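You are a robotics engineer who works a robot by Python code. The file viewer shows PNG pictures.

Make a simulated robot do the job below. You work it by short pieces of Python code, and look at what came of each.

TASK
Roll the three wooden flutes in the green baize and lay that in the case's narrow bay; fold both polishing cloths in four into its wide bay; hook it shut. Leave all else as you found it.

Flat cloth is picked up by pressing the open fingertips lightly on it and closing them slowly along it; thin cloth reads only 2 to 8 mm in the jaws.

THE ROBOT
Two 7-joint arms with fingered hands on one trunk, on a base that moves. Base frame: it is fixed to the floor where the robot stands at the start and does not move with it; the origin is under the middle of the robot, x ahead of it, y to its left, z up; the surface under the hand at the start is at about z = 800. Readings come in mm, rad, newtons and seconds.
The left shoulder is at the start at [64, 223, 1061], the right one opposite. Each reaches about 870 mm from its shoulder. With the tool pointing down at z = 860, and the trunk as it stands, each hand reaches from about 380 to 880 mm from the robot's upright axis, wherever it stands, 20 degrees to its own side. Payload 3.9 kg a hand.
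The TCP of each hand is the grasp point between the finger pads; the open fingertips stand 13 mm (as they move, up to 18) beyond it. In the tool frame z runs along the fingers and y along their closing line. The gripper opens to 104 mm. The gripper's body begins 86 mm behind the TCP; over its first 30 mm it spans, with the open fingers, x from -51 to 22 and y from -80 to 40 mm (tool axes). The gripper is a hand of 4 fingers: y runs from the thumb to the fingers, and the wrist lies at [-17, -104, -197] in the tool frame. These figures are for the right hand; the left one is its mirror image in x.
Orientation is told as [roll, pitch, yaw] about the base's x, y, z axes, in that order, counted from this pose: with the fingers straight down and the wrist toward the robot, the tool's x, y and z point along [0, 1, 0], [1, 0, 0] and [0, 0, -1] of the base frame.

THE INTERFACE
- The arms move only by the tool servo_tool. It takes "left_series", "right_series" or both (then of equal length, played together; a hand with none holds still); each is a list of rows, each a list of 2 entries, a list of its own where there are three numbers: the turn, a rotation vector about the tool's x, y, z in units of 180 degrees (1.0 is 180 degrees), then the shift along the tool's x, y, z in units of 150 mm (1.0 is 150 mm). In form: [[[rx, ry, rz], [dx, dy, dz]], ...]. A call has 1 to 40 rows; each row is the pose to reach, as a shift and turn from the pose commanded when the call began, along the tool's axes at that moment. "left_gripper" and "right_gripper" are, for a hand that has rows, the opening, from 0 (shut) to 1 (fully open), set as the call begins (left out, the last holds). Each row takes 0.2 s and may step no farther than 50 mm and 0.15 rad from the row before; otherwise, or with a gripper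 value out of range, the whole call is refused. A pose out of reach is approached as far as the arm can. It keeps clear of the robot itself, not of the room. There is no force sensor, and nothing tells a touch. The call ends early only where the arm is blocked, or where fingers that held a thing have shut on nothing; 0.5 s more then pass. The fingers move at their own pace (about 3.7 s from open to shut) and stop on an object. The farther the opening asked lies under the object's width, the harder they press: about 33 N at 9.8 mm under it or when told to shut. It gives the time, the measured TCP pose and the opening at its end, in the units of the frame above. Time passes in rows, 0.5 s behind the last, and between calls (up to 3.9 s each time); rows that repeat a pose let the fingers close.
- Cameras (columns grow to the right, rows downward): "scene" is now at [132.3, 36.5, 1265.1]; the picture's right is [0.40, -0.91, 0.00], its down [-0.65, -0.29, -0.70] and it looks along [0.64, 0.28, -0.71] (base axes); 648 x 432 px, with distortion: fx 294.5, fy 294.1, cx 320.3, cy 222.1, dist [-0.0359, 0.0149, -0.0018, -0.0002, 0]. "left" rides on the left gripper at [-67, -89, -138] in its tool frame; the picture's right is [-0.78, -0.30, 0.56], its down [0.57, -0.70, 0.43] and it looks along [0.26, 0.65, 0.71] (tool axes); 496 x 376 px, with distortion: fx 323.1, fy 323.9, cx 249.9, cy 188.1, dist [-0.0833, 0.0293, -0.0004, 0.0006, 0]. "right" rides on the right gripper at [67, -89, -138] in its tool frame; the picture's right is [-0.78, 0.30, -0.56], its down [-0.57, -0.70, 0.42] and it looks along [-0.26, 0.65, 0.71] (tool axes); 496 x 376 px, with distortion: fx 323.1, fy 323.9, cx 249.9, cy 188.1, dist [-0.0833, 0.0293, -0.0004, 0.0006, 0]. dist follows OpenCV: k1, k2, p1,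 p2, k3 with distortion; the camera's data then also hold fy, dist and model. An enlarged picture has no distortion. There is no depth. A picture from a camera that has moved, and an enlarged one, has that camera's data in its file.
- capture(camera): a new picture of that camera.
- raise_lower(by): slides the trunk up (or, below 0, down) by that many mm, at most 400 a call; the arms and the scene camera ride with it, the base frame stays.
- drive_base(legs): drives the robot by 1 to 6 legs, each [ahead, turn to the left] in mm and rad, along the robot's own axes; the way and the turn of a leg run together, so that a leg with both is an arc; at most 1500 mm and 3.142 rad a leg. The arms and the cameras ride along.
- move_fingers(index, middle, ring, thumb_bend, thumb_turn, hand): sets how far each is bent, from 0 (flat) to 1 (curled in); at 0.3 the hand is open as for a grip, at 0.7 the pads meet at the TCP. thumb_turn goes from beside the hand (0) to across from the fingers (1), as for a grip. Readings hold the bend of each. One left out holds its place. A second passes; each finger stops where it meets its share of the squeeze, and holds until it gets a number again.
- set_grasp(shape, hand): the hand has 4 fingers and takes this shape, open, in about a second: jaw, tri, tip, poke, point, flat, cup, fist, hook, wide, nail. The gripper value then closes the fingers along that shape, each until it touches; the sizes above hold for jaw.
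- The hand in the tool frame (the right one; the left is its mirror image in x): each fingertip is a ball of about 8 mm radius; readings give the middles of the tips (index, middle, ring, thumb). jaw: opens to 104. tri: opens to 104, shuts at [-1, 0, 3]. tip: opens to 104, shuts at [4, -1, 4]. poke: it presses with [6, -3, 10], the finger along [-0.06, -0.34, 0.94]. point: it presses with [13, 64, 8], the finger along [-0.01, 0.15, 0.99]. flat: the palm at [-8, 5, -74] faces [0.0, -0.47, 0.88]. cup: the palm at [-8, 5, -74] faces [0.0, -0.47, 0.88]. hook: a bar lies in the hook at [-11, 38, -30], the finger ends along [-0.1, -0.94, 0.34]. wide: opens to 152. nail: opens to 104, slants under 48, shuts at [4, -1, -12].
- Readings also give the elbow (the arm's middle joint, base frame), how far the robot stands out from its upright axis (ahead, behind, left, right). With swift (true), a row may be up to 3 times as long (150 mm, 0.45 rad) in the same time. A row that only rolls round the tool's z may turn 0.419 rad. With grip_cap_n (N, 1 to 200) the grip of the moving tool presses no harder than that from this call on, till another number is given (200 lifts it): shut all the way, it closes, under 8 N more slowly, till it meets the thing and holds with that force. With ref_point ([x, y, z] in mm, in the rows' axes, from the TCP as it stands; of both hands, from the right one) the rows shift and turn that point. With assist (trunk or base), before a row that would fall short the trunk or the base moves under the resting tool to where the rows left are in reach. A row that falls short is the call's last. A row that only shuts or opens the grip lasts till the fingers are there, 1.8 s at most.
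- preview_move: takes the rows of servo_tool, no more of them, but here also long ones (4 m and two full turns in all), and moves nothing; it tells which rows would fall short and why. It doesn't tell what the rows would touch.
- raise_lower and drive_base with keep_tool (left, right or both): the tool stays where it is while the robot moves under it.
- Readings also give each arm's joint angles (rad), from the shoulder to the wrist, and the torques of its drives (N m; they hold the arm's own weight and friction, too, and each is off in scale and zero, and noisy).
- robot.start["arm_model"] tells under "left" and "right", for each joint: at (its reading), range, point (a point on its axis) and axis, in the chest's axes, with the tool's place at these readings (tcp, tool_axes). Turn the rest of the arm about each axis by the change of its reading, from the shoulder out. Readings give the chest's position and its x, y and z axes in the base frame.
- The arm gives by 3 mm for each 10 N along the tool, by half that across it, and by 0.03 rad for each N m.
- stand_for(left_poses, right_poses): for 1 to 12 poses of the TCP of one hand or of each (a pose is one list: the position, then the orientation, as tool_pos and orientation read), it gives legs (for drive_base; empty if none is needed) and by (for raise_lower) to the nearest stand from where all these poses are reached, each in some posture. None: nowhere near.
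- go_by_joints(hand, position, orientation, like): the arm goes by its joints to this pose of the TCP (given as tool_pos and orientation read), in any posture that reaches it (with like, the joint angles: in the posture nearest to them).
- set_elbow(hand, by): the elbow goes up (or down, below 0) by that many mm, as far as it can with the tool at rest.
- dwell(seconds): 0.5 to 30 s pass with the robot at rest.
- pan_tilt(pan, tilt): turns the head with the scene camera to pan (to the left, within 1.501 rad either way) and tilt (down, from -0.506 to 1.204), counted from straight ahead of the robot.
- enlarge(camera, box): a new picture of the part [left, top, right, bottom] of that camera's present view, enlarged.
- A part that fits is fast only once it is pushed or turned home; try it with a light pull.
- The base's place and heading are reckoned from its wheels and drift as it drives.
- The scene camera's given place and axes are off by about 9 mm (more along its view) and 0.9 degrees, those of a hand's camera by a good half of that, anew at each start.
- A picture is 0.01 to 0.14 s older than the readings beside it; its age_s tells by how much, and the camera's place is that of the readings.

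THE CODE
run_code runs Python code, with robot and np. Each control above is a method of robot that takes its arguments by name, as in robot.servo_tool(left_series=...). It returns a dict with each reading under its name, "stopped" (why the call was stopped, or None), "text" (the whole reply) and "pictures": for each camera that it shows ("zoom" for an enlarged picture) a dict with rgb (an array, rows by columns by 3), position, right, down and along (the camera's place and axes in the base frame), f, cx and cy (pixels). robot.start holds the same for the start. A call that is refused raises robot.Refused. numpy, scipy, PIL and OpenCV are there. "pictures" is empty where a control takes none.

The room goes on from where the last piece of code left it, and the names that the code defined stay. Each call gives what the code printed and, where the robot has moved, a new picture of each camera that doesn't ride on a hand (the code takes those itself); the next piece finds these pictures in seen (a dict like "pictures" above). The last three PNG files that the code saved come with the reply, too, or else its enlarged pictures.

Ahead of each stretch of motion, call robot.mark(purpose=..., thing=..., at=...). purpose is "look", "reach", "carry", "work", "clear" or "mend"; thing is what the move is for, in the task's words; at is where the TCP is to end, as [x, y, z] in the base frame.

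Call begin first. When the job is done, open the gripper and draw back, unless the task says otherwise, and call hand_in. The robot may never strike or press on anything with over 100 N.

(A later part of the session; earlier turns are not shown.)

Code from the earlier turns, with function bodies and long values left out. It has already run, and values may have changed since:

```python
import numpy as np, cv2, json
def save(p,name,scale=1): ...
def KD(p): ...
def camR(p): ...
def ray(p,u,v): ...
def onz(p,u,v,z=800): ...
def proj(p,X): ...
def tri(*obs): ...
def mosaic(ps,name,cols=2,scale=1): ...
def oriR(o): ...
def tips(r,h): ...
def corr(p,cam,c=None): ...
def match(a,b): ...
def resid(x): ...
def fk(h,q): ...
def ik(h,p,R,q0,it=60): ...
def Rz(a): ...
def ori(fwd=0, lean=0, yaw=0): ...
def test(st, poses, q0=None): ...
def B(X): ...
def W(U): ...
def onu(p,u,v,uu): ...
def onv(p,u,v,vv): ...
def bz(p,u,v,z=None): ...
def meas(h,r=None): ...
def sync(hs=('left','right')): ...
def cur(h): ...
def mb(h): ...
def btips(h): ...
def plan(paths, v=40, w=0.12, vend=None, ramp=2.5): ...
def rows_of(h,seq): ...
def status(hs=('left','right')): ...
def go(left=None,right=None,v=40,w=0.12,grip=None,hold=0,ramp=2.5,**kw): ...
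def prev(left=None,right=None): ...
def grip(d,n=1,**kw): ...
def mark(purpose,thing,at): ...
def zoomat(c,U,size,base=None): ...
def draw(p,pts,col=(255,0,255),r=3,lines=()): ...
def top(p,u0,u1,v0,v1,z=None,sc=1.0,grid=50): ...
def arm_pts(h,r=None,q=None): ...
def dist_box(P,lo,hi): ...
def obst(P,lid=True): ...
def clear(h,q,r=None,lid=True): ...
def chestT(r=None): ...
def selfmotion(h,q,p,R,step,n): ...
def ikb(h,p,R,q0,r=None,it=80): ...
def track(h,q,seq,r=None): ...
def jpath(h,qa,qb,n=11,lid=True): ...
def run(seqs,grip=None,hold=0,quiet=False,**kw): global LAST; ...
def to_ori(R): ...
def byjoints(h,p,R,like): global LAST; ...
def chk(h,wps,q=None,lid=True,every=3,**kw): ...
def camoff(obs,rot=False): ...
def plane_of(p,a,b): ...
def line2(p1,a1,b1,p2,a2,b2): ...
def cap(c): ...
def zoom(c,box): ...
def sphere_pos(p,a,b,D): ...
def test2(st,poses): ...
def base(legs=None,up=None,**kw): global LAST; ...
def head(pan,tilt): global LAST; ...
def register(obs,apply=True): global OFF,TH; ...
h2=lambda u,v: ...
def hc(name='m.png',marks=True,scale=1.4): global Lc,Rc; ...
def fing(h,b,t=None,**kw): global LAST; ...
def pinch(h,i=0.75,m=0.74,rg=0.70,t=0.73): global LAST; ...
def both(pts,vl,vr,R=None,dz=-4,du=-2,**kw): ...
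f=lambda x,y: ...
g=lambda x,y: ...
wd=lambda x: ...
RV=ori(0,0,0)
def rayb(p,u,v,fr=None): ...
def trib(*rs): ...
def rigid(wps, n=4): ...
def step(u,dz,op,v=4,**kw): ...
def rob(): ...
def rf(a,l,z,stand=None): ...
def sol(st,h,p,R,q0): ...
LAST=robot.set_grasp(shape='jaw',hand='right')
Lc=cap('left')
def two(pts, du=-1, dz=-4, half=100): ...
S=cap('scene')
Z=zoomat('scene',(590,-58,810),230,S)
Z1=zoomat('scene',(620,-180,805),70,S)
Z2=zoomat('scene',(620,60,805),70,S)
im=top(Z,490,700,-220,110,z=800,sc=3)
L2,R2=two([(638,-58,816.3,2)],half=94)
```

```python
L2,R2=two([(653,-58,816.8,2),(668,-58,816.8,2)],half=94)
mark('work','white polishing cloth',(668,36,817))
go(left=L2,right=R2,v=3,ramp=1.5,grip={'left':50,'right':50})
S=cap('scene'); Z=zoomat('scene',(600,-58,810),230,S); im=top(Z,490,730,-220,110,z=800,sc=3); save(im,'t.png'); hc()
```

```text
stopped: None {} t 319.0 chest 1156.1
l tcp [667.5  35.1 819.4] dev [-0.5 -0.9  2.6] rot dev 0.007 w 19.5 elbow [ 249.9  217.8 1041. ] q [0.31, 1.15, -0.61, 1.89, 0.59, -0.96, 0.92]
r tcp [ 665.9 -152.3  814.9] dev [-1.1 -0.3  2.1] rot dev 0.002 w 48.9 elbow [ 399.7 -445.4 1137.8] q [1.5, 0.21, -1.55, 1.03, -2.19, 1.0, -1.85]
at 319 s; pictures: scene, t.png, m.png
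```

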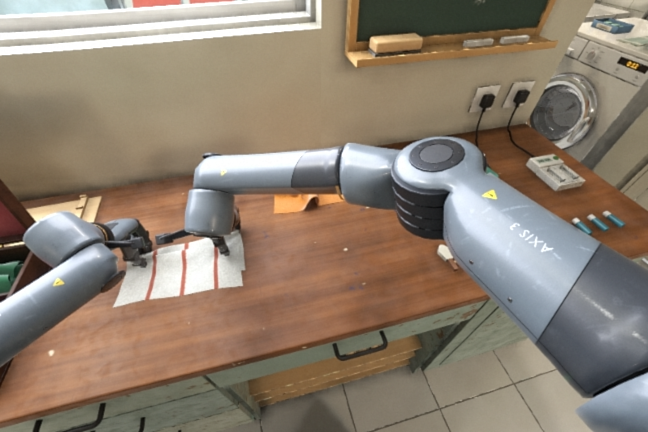

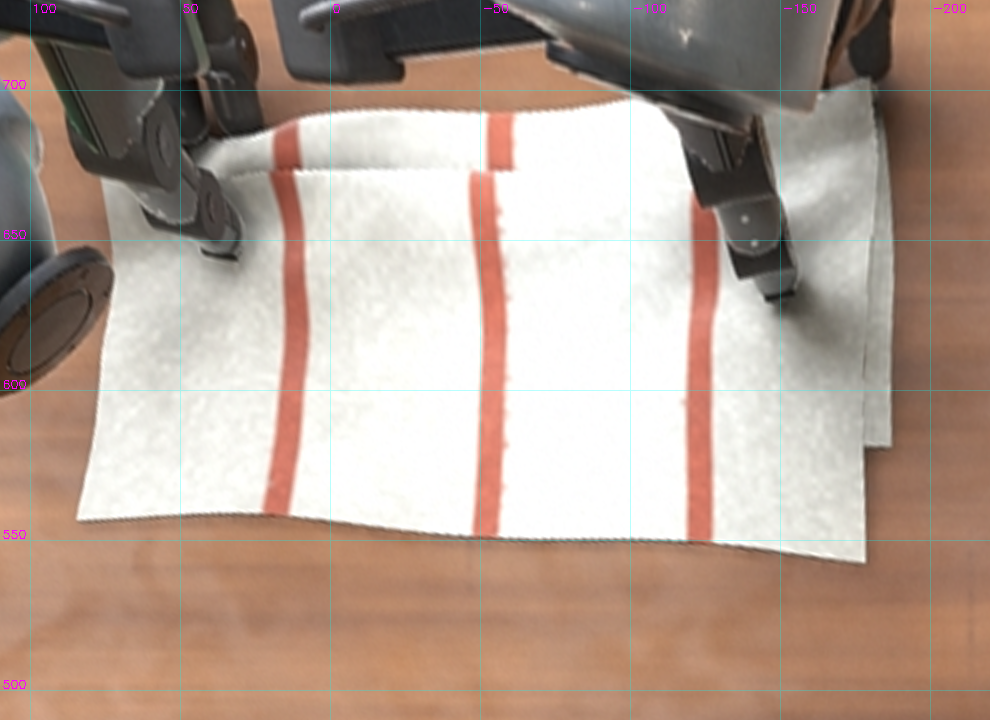

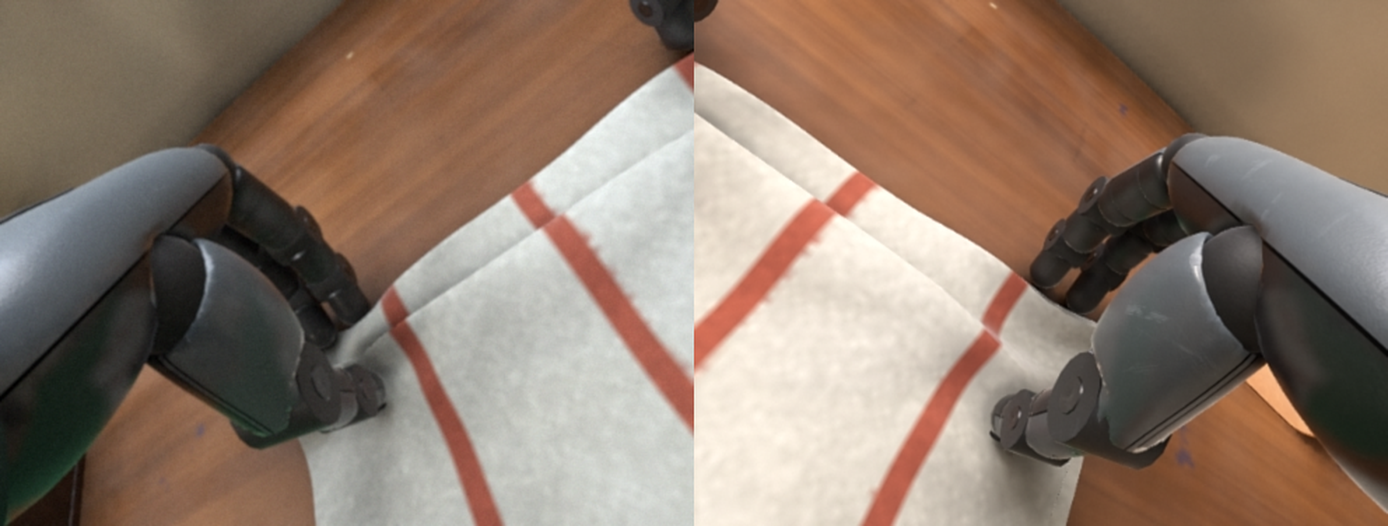

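```python
L2,R2=two([(668,-58,832,2),(655,-58,875,0)],half=100)
mark('clear','white polishing cloth',(655,42,875))
go(left=L2,right=R2,v=[6,20])
S=cap('scene'); Z=zoomat('scene',(610,-58,810),220,S); im=top(Z,490,730,-220,110,z=800,sc=3); 
g=cv2.cvtColor(im,cv2.COLOR_RGB2GRAY).astype(float); g=cv2.GaussianBlur(g,(0,0),2.5); g=np.clip((g-190)*4,0,255).astype(np.uint8)
save(im,'t.png'); save(np.dstack([g]*3),'g.png'); hc()
```

```text
stopped: None {} t 321.2 chest 1155.9
l tcp [655.   42.2 875.4] dev [-0.   0.2  0.4] rot dev 0.004 w 49.4 elbow [ 245.4  233.4 1073.9] q [0.32, 1.27, -0.52, 2.01, 0.75, -1.06, 0.9]
r tcp [ 654.3 -158.   870.9] dev [ 0.3 -0.  -0.1] rot dev 0.002 w 49.8 elbow [ 402.5 -466.7 1170.8] q [1.57, 0.32, -1.5, 1.16, -2.1, 1.09, -1.88]
at 321 s; pictures: scene, t.png, g.png, m.png
```

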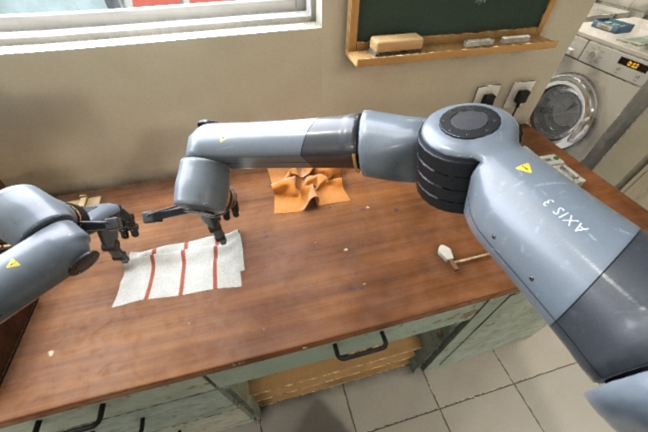

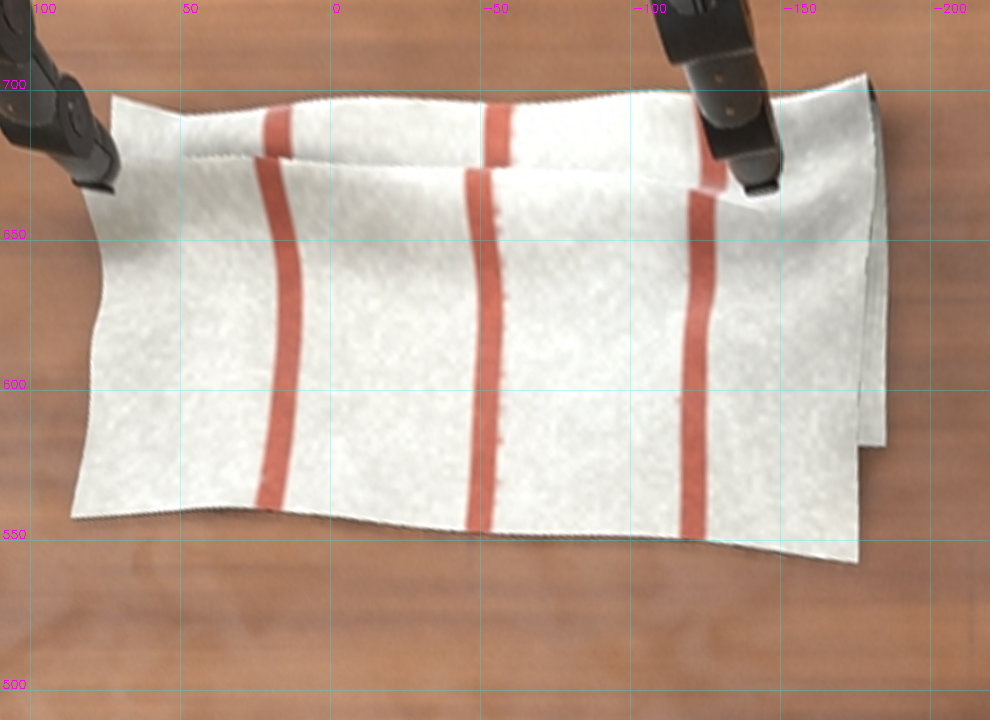

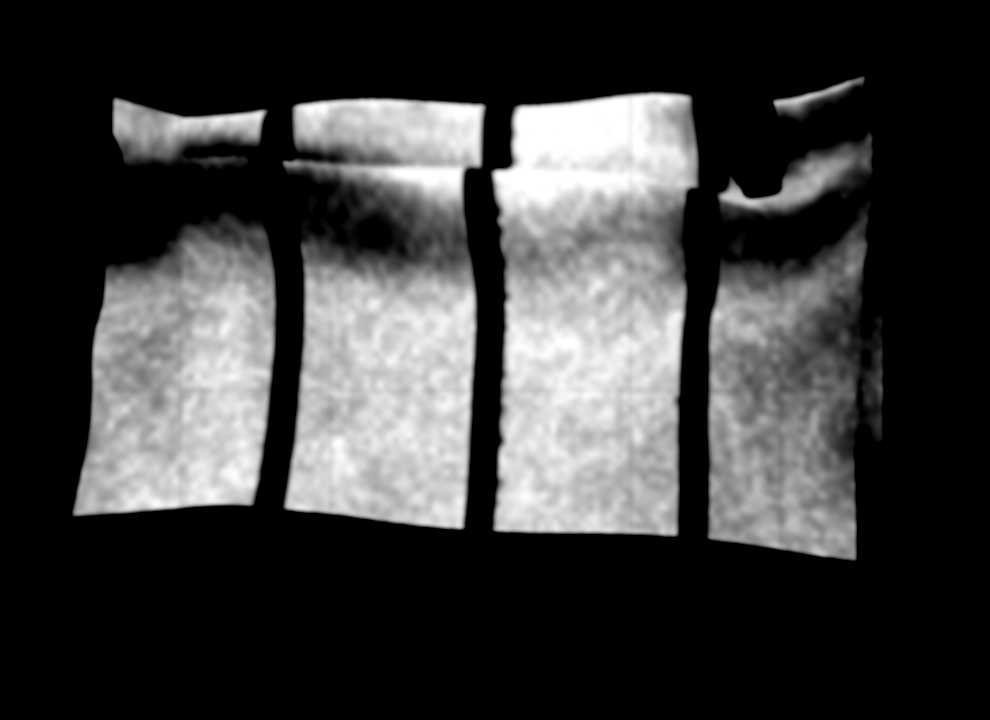

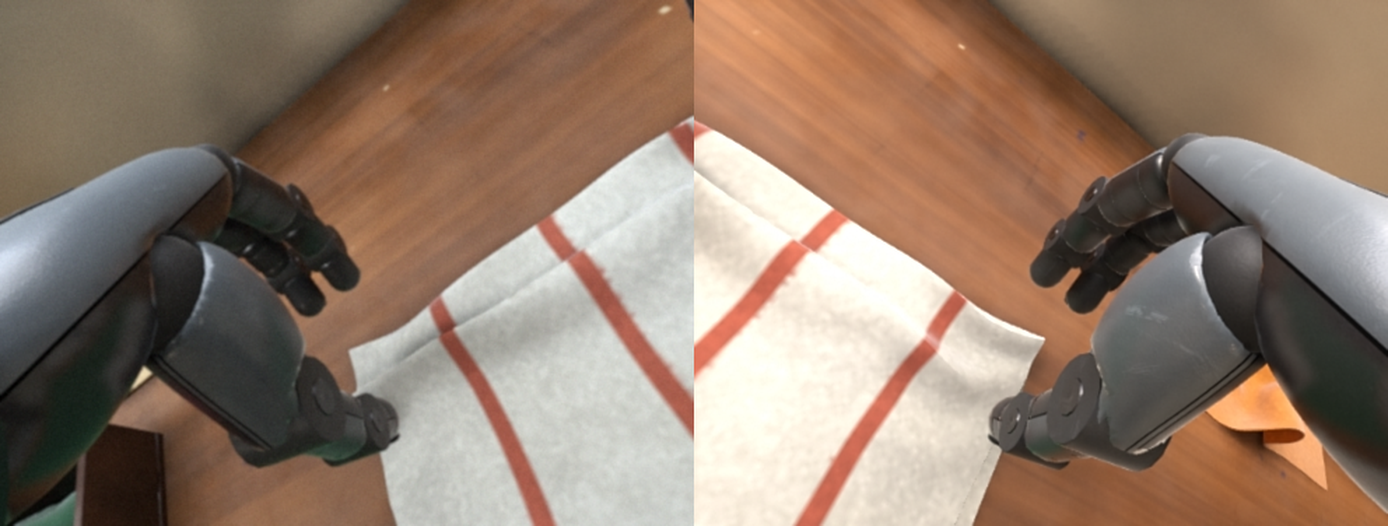

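```python
R15=ori(15)
mark('work','white polishing cloth',(608,-150,820))
go(right=[((590,-150,845),ori(12)),((580,-150,830),R15),((580,-150,820.2),R15)],v=[25,12,5])
print(btips('right'))
go(right=[((607,-151,820.2),R15)],v=5)
go(right=[((610,-148,835),ori(13)),((625,-140,860),ori(5))],v=[7,15])
S=cap('scene'); Z=zoomat('scene',(610,-58,810),220,S); im=top(Z,490,730,-220,110,z=800,sc=3); save(im,'t.png'); hc()
```

```text
stopped: None {} t 323.1 chest 1156.6
r tcp [ 580.2 -149.4  822. ] dev [0.2 0.6 1.8] rot dev 0.004 w 49.7 elbow [ 401.7 -460.1 1163. ] q [1.57, 0.28, -1.67, 1.55, -2.54, 1.25, -1.31]
[[ 611.8 -139.3  826.7]
 [ 612.6 -160.1  825.8]
 [ 612.5 -181.2  830.2]
 [ 549.1 -149.   811.1]]
stopped: None {} t 325.1 chest 1156.5
r tcp [ 606.6 -150.5  822. ] dev [-0.4  0.5  1.8] rot dev 0.005 w 50.3 elbow [ 402.2 -459.2 1161. ] q [1.56, 0.28, -1.66, 1.46, -2.52, 1.19, -1.37]
stopped: None {} t 326.7 chest 1156.5
r tcp [ 625.4 -139.3  859.8] dev [ 0.4  0.7 -0.2] rot dev 0.004 w 50.3 elbow [ 402.4 -458.2 1173.8] q [1.6, 0.29, -1.55, 1.3, -2.24, 1.13, -1.67]
at 327 s; pictures: scene, t.png, m.png
```

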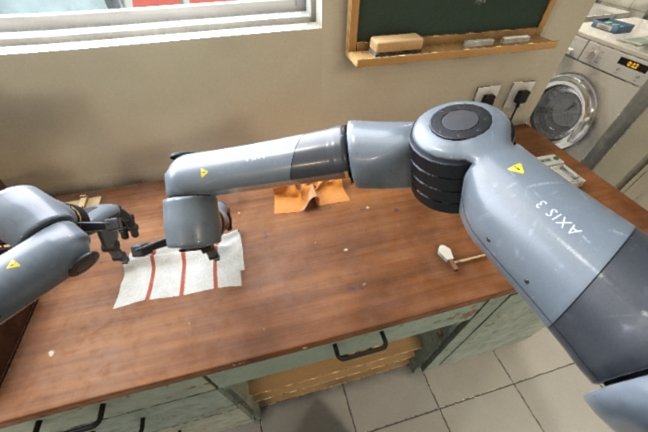

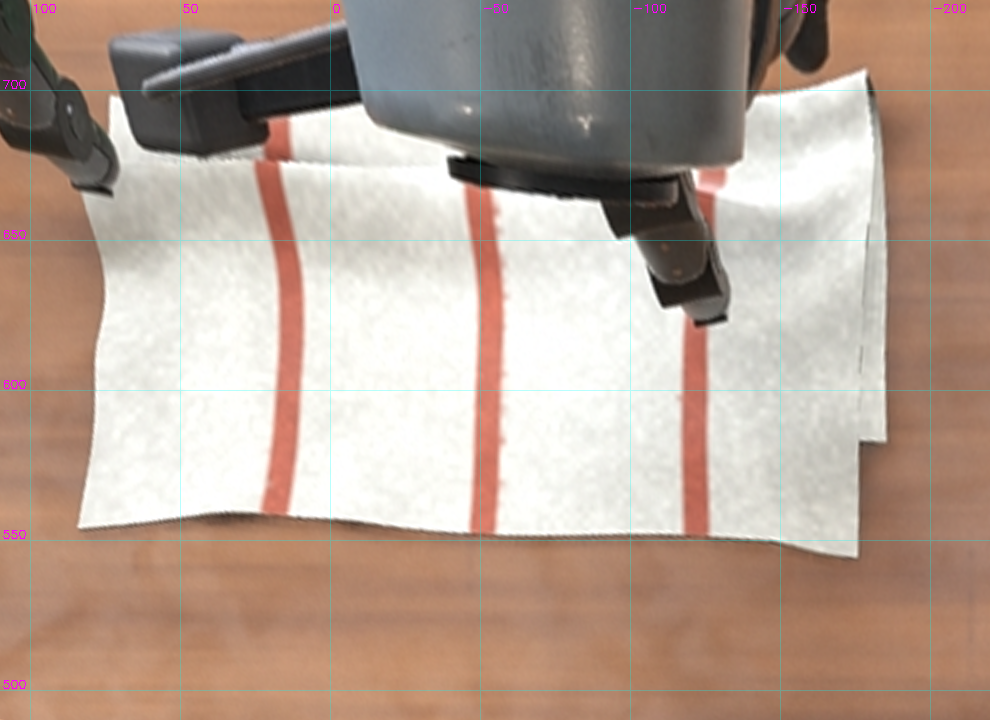

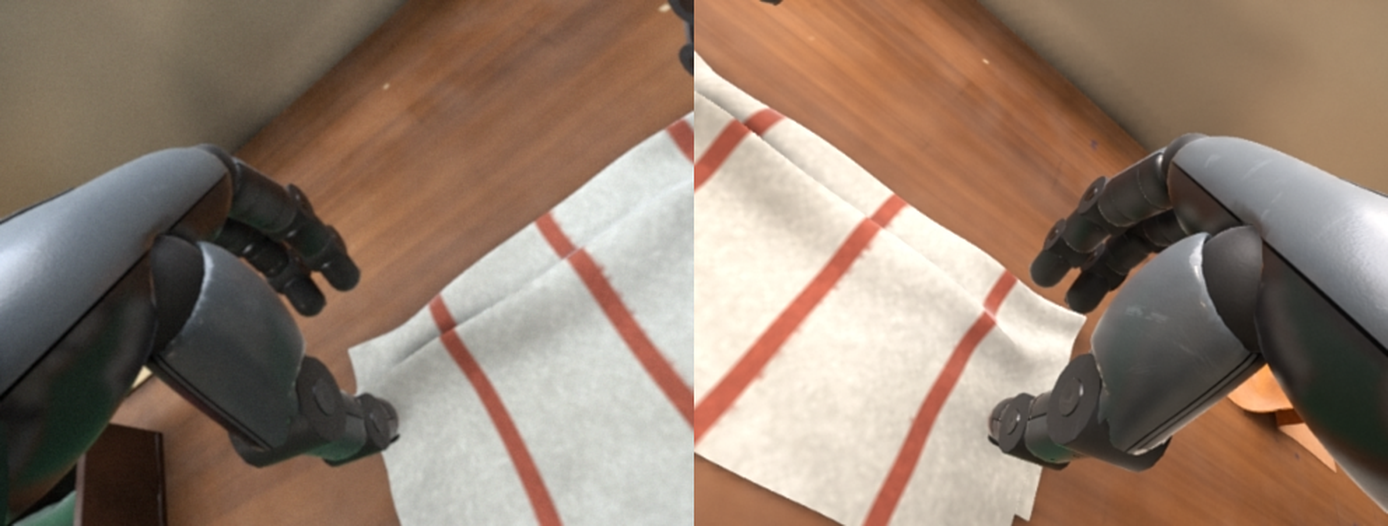

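```python
R12=ori(12)
mark('mend','white polishing cloth',(640,-157,821))
go(right=[((614,-155,842),ori(10)),((612,-157,832),R12)],v=3.5,w=0.03,grip={'right':104})
print(LAST['right_width'],LAST['right_fingertips'])
go(right=[((612,-157,821.8),R12)],v=5)
print(btips('right'))
go(right=[((640,-158,821.8),R12)],v=5)
S=cap('scene'); Z=zoomat('scene',(610,-58,810),220,S); im=top(Z,490,730,-220,110,z=800,sc=3); save(im,'t.png'); hc()
```

```text
stopped: None {} t 329.8 chest 1156.4
r tcp [ 612.  -156.6  831.6] dev [ 0.   0.4 -0.4] rot dev 0.005 w 101.6 elbow [ 403.1 -468.2 1168.9] q [1.58, 0.32, -1.64, 1.45, -2.44, 1.15, -1.44]
101.6 [[12.5, 59.0, 2.6], [-10.8, 60.5, 4.1], [-34.7, 60.5, -0.1], [0.5, -59.5, 1.2]]
stopped: None {} t 330.9 chest 1156.5
r tcp [ 612.4 -156.5  822.3] dev [0.4 0.5 0.5] rot dev 0.006 w 101.5 elbow [ 401.8 -465.5 1163.1] q [1.56, 0.3, -1.65, 1.43, -2.45, 1.14, -1.44]
[[ 670.6 -143.8  831.8]
 [ 672.5 -167.1  830.7]
 [ 671.7 -191.   834.8]
 [ 554.4 -156.3  809. ]]
stopped: None {} t 332.7 chest 1156.4
r tcp [ 639.7 -157.9  822.3] dev [-0.3  0.1  0.5] rot dev 0.007 w 101.6 elbow [ 402.4 -461.3 1159. ] q [1.56, 0.28, -1.64, 1.32, -2.43, 1.08, -1.51]
at 333 s; pictures: scene, t.png, m.png
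```

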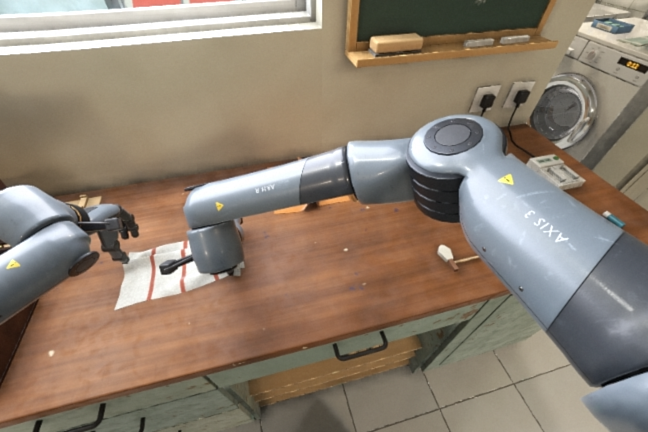

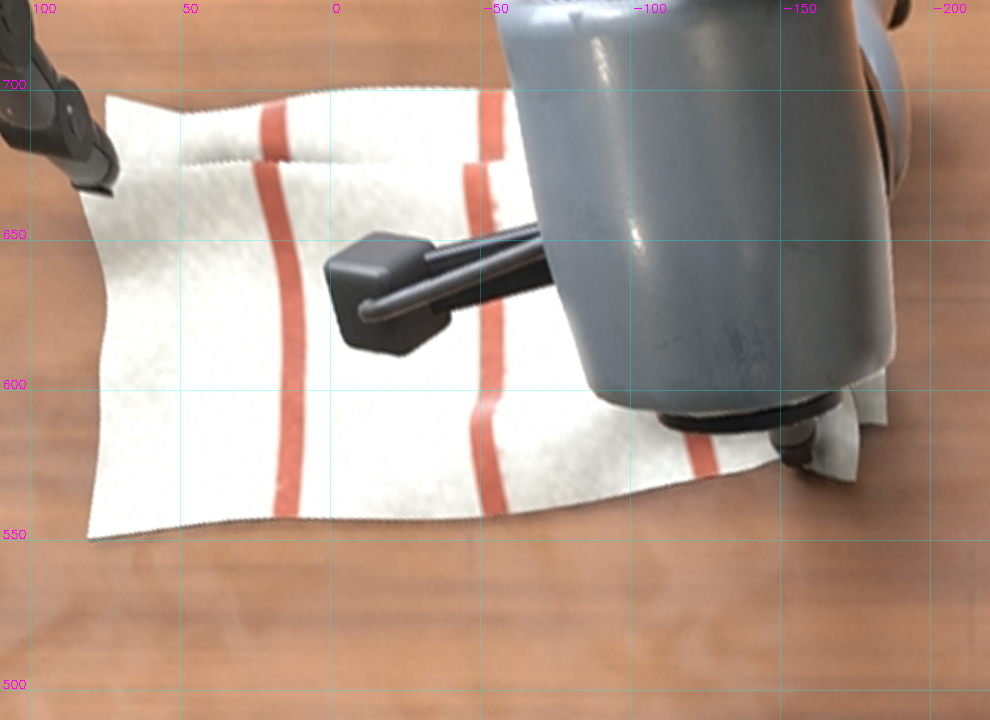

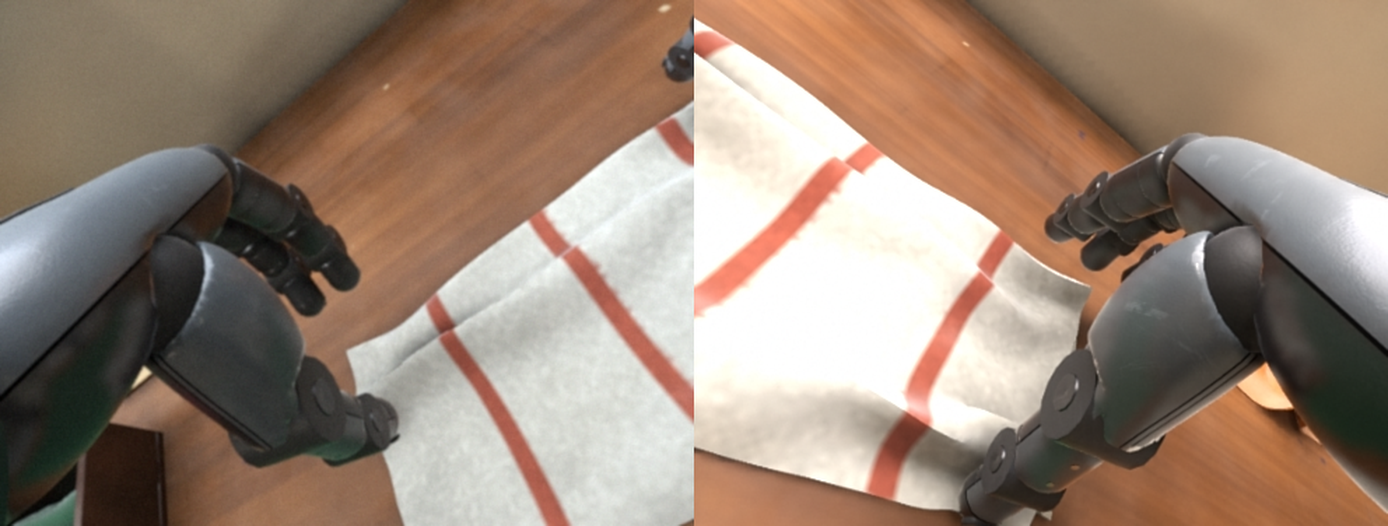

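```python
def thumb_pose(u,v,z,pit,y=-59.5,tz=1.2):
    R=ori(pit); return np.array([u,v,z])-R@np.array([0,y,tz]),R
Rw=[thumb_pose(590,-157,812.0,13),thumb_pose(620,-155,812.8,15),thumb_pose(670,-153,812.8,18)]
prev(right=Rw+[thumb_pose(730,-153,812.8,20)])
mark('work','white polishing cloth',Rw[-1][0])
go(right=Rw,v=7)
S=cap('scene'); Z=zoomat('scene',(610,-58,810),220,S); im=top(Z,490,750,-220,110,z=800,sc=3); save(im,'t.png'); hc()
```

```text
every row is in reach
right fingertips at the last pose, as now bent (base frame): [[848.0, 171.0, 852.0], [857.0, 150.0, 851.0], [865.0, 127.0, 855.0], [747.0, 121.0, 813.0]]
stopped: None {} t 336.1 chest 1156.4
r tcp [ 725.8 -152.1  831.9] dev [-0.4  0.9 -0.4] rot dev 0.007 w 101.6 elbow [ 398.5 -425.5 1143.9] q [1.54, 0.15, -1.63, 0.96, -2.47, 0.91, -1.62]
at 336 s; pictures: scene, t.png, m.png
```

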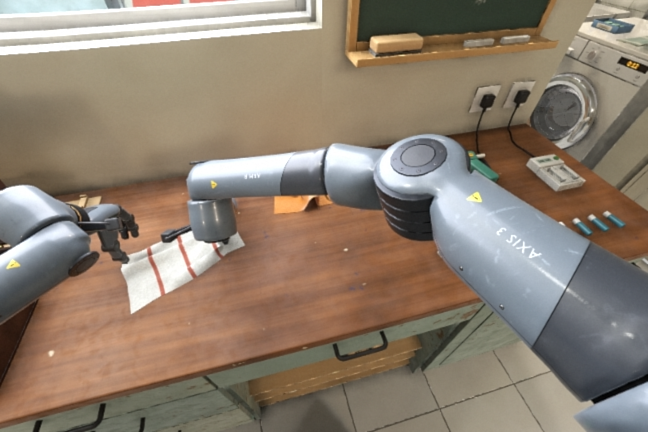

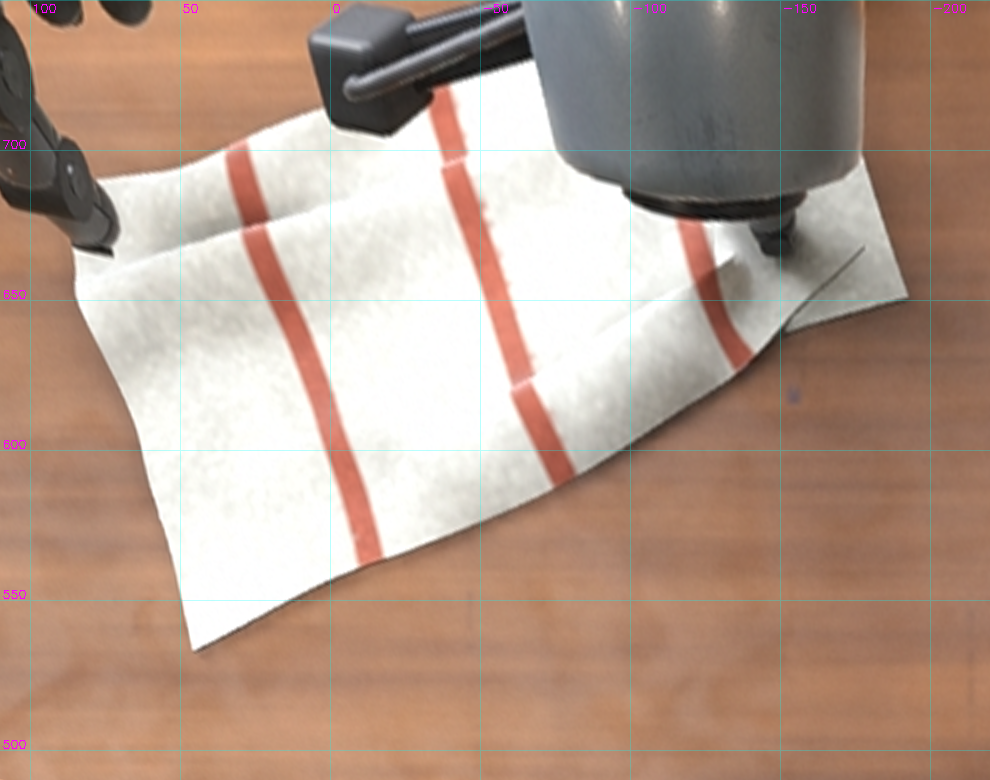

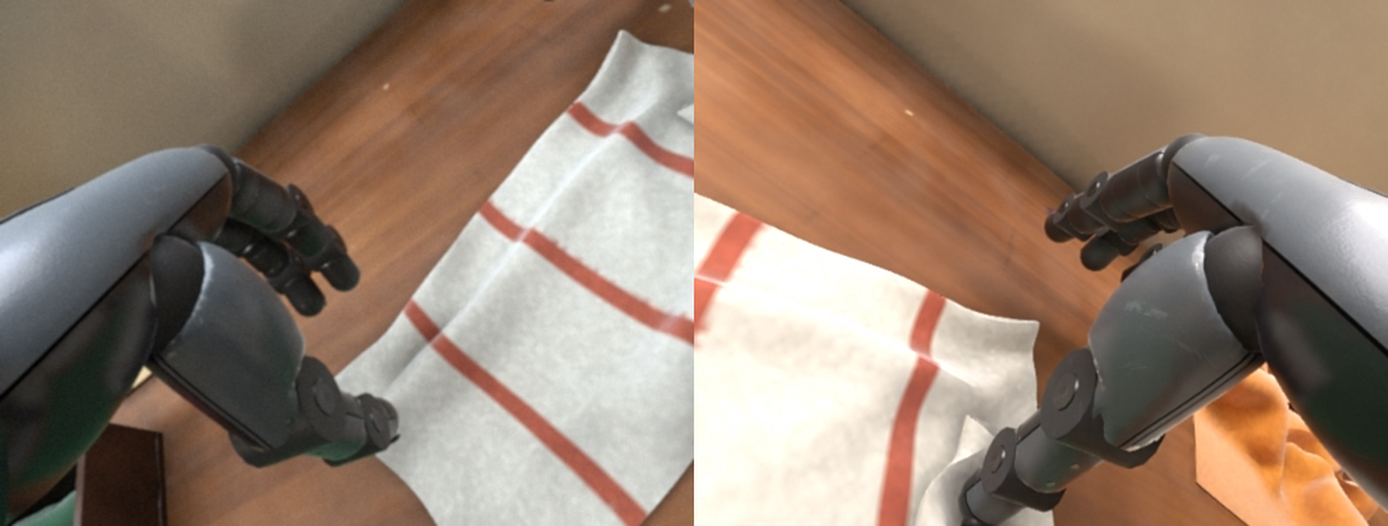

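```python
mark('clear','white polishing cloth',(660,-250,900))
go(right=[((720,-153,850),ori(16)),((680,-230,895),ori(5)),((660,-270,900),RV)],v=[8,30,30],grip={'right':70})
S=cap('scene'); Z=zoomat('scene',(640,-58,810),230,S); im=top(Z,500,800,-220,120,z=800,sc=3); save(im,'t.png'); save(Z,'z.png',1.5); hc()
```

```text
stopped: None {} t 338.3 chest 1156.1
r tcp [ 660.1 -269.2  899.8] dev [ 0.1  0.8 -0.2] rot dev 0.005 w 68.5 elbow [ 383.6 -563.2 1201.9] q [1.58, 0.67, -1.54, 1.44, -2.04, 1.03, -1.95]
at 338 s; pictures: scene, t.png, z.png, m.png
```

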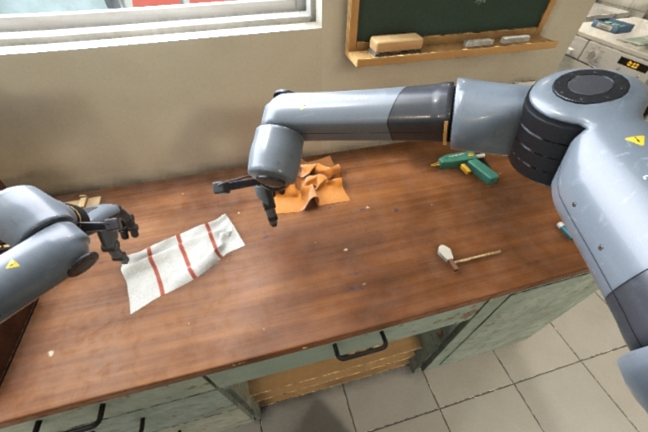

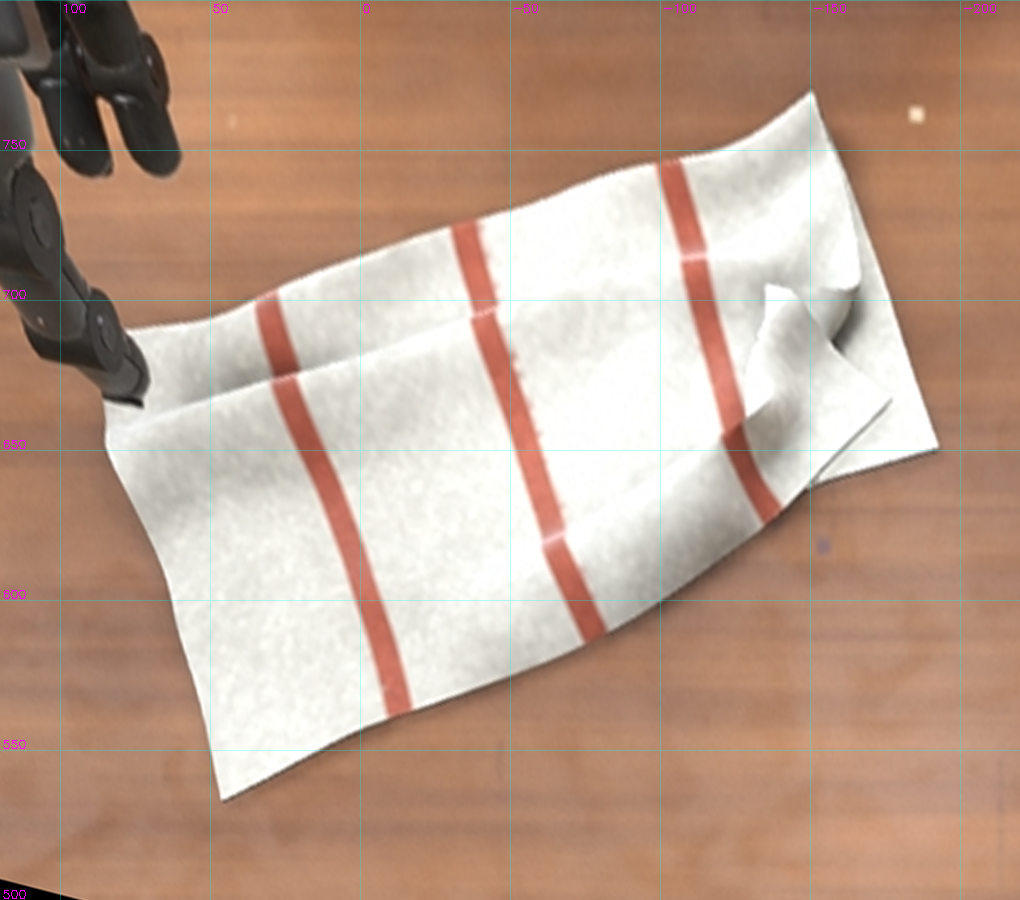

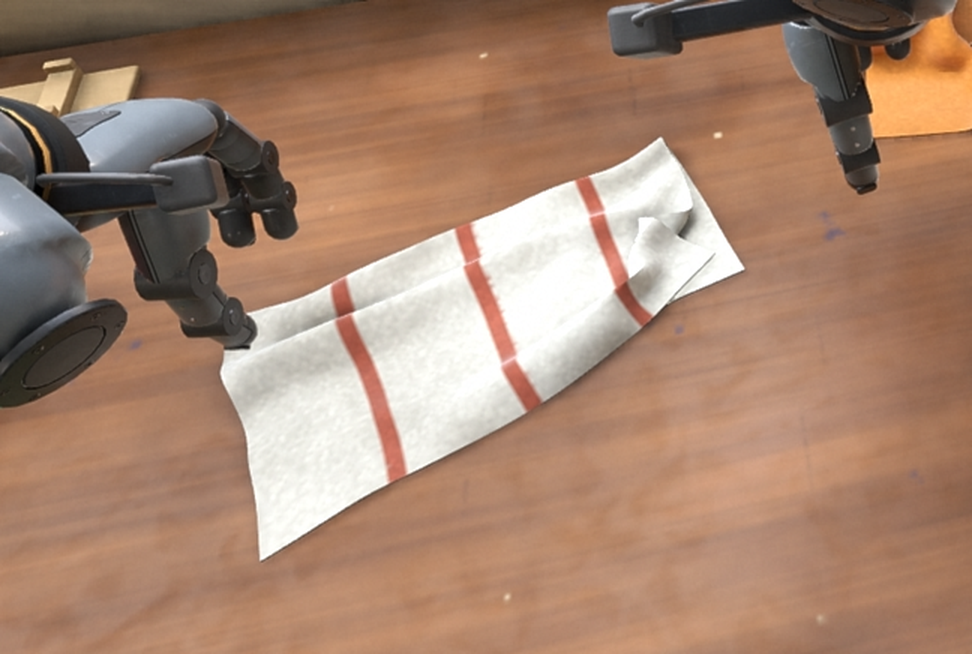

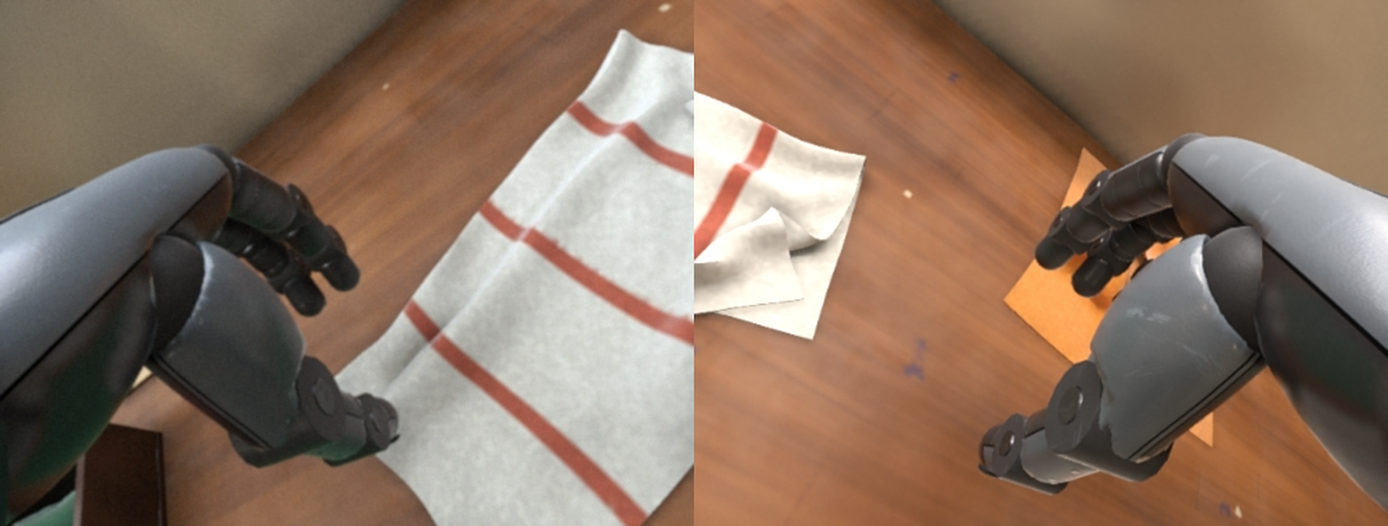

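```python
Rk=ori(-2,0,17)
Lw=[((660,48,850),ori(-2,0,12)),((660,49,830),Rk)]
Rw=[((712,-150,870),ori(-1,0,12)),((722.5,-136,826),Rk)]
prev(Lw+[((660,49,816),Rk)],Rw+[((722.5,-136,812),Rk)])
mark('mend','white polishing cloth',(660,49,817))
go(left=Lw,right=Rw,v=[30,12],grip={'left':46,'right':46})
print(btips('left'),btips('right'))
S=cap('scene'); Z=zoomat('scene',(670,-40,810),230,S); save(Z,'z.png',1.5); hc()
```

```text
every row is in reach
left fingertips at the last pose, as now bent (base frame): [[643.0, 297.0, 811.0], [630.0, 314.0, 811.0], [618.0, 331.0, 815.0], [584.0, 265.0, 814.0]]
right fingertips at the last pose, as now bent (base frame): [[762.0, 169.0, 807.0], [775.0, 151.0, 807.0], [789.0, 134.0, 811.0], [700.0, 107.0, 811.0]]
stopped: None {} t 340.6 chest 1156.1
l tcp [659.8  49.6 829.7] dev [-0.2  0.6 -0.3] rot dev 0.004 w 46.1 elbow [ 258.   213.4 1039.9] q [0.35, 1.14, -0.61, 1.91, 0.56, -1.2, 1.18]
r tcp [ 722.7 -135.1  825.8] dev [ 0.2  0.9 -0.2] rot dev 0.004 w 45.4 elbow [ 389.8 -403.2 1117. ] q [1.45, 0.05, -1.42, 0.53, -1.85, 0.79, -2.64]
[[692.8  49.4 824.8]
 [686.5  69.7 824.3]
 [680.3  90.  828.6]
 [629.9  40.9 827.7]] [[ 748.2 -117.4  820.9]
 [ 754.9 -136.6  821.3]
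 [ 761.7 -156.7  824.5]
 [ 693.  -144.3  823.1]]
at 341 s; pictures: scene, z.png, m.png
```

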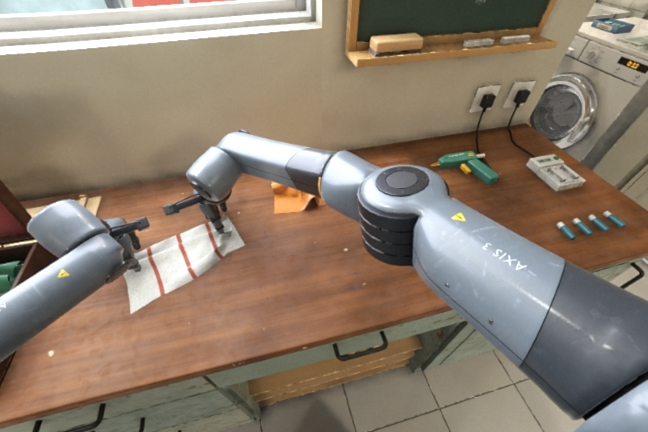

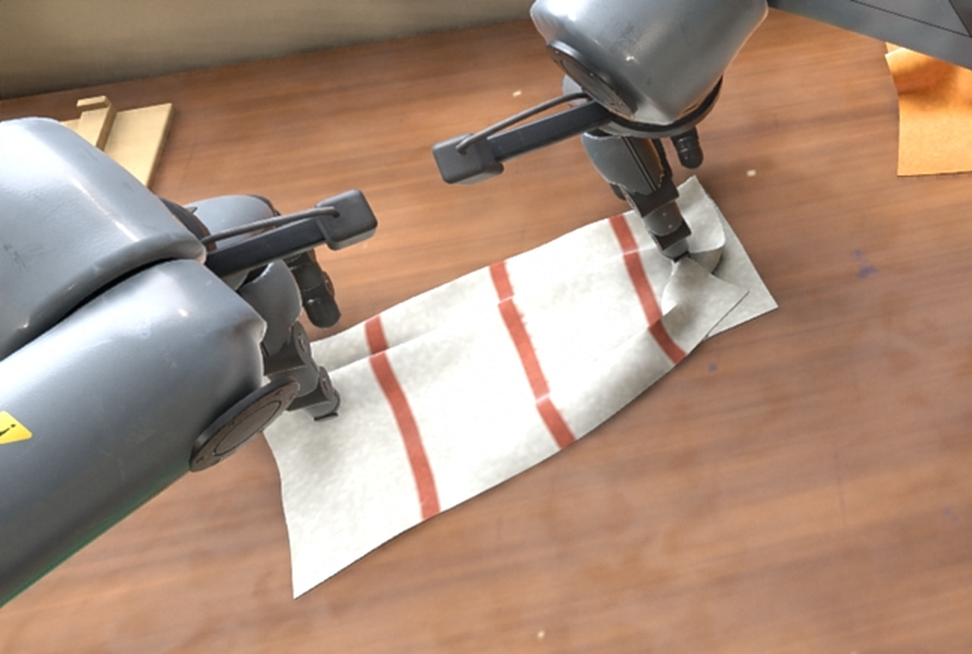

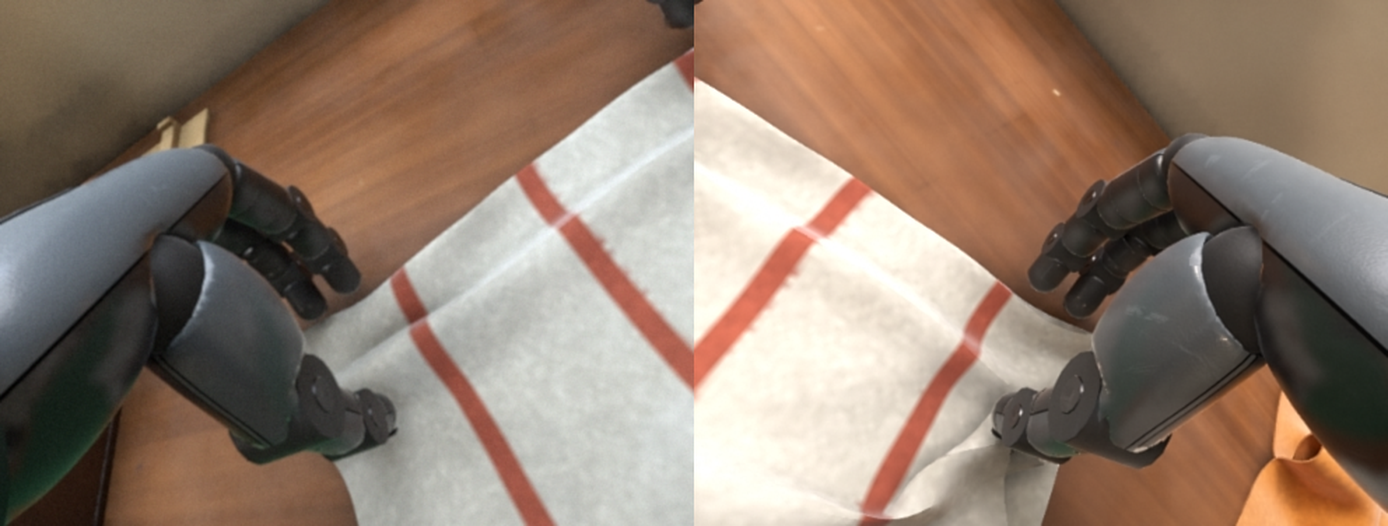

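```python
go(left=[((660,49,824),Rk),((660,49,816),Rk)],right=[((725.5,-134,821),Rk),((725.5,-134,812),Rk)],v=4,grip={'right':40})
mark('work','white polishing cloth',(660,49,817))
fing('left',0.61); fing('right',0.62)
Lc=cap('left'); Rc=cap('right'); a1=[Lc,Rc]
mosaic(a1,'m.png',scale=1.4)
```

```text
stopped: None {} t 342.3 chest 1156.3
l tcp [660.1  49.8 818.1] dev [0.1 0.8 2.1] rot dev 0.008 w 46.2 elbow [ 257.2  211.7 1035.1] q [0.34, 1.12, -0.63, 1.88, 0.53, -1.18, 1.19]
r tcp [ 725.5 -133.1  813.9] dev [-0.   0.9  1.9] rot dev 0.009 w 41.0 elbow [ 385.9 -391.3 1109. ] q [1.43, -0.0, -1.42, 0.45, -1.84, 0.76, -2.68]
None 21.8 [[-7.8, 14.3, 4.5], [11.0, 20.5, 4.1], [30.8, 20.5, -0.2], [-2.3, -21.4, 3.4]] [0.65, 0.61, 0.61, 0.6, 1.0] [-0.2 -0.4  1.7]
None 21.8 [[8.0, 17.2, 3.1], [-11.2, 17.3, 2.9], [-30.7, 19.3, 0.7], [1.3, -18.4, 2.9]] [0.63, 0.63, 0.62, 0.64, 1.0] [-0.2  0.6  2.1]
at 345 s; pictures: scene, m.png
```

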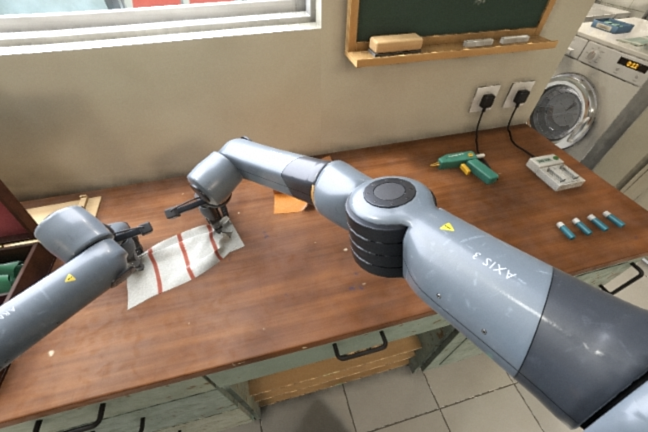

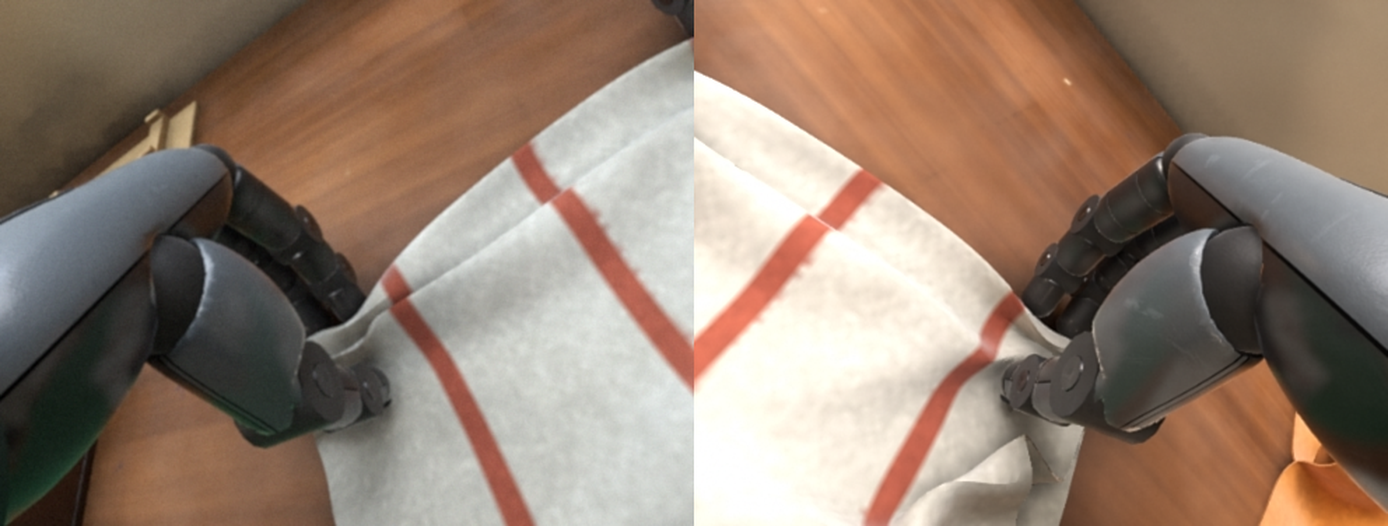

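```python
pinch('left'); pinch('right')
go(left=[((652,47,850),Rk)],right=[((716,-136,846),Rk)],v=10)
S=cap('scene'); Z=zoomat('scene',(670,-40,820),230,S); save(Z,'z.png',1.5); hc()
```

```text
None 2.9 [[-7.3, 4.9, -0.1], [10.5, 3.8, -1.1], [30.3, 8.3, -0.3], [-3.0, -12.1, 4.3]] [0.72, 0.73, 0.7, 0.69, 1.0] [-0.2  0.1  2.2]
None 2.1 [[7.2, 4.6, 1.0], [-11.7, 3.2, -1.0], [-29.1, 7.3, 0.1], [3.4, -11.5, 3.3]] [0.72, 0.73, 0.7, 0.69, 1.0] [-0.6  0.   2.5]
stopped: None {} t 348.2 chest 1156.3
l tcp [651.6  48.1 850.1] dev [-0.4  1.1  0.1] rot dev 0.005 w 2.8 elbow [ 253.8  219.6 1047.9] q [0.34, 1.17, -0.57, 1.97, 0.58, -1.24, 1.18]
r tcp [ 716.1 -135.3  846.1] dev [0.1 0.7 0.1] rot dev 0.002 w 2.1 elbow [ 395.5 -417.1 1131.1] q [1.48, 0.11, -1.44, 0.64, -1.85, 0.83, -2.58]
at 348 s; pictures: scene, z.png, m.png
```

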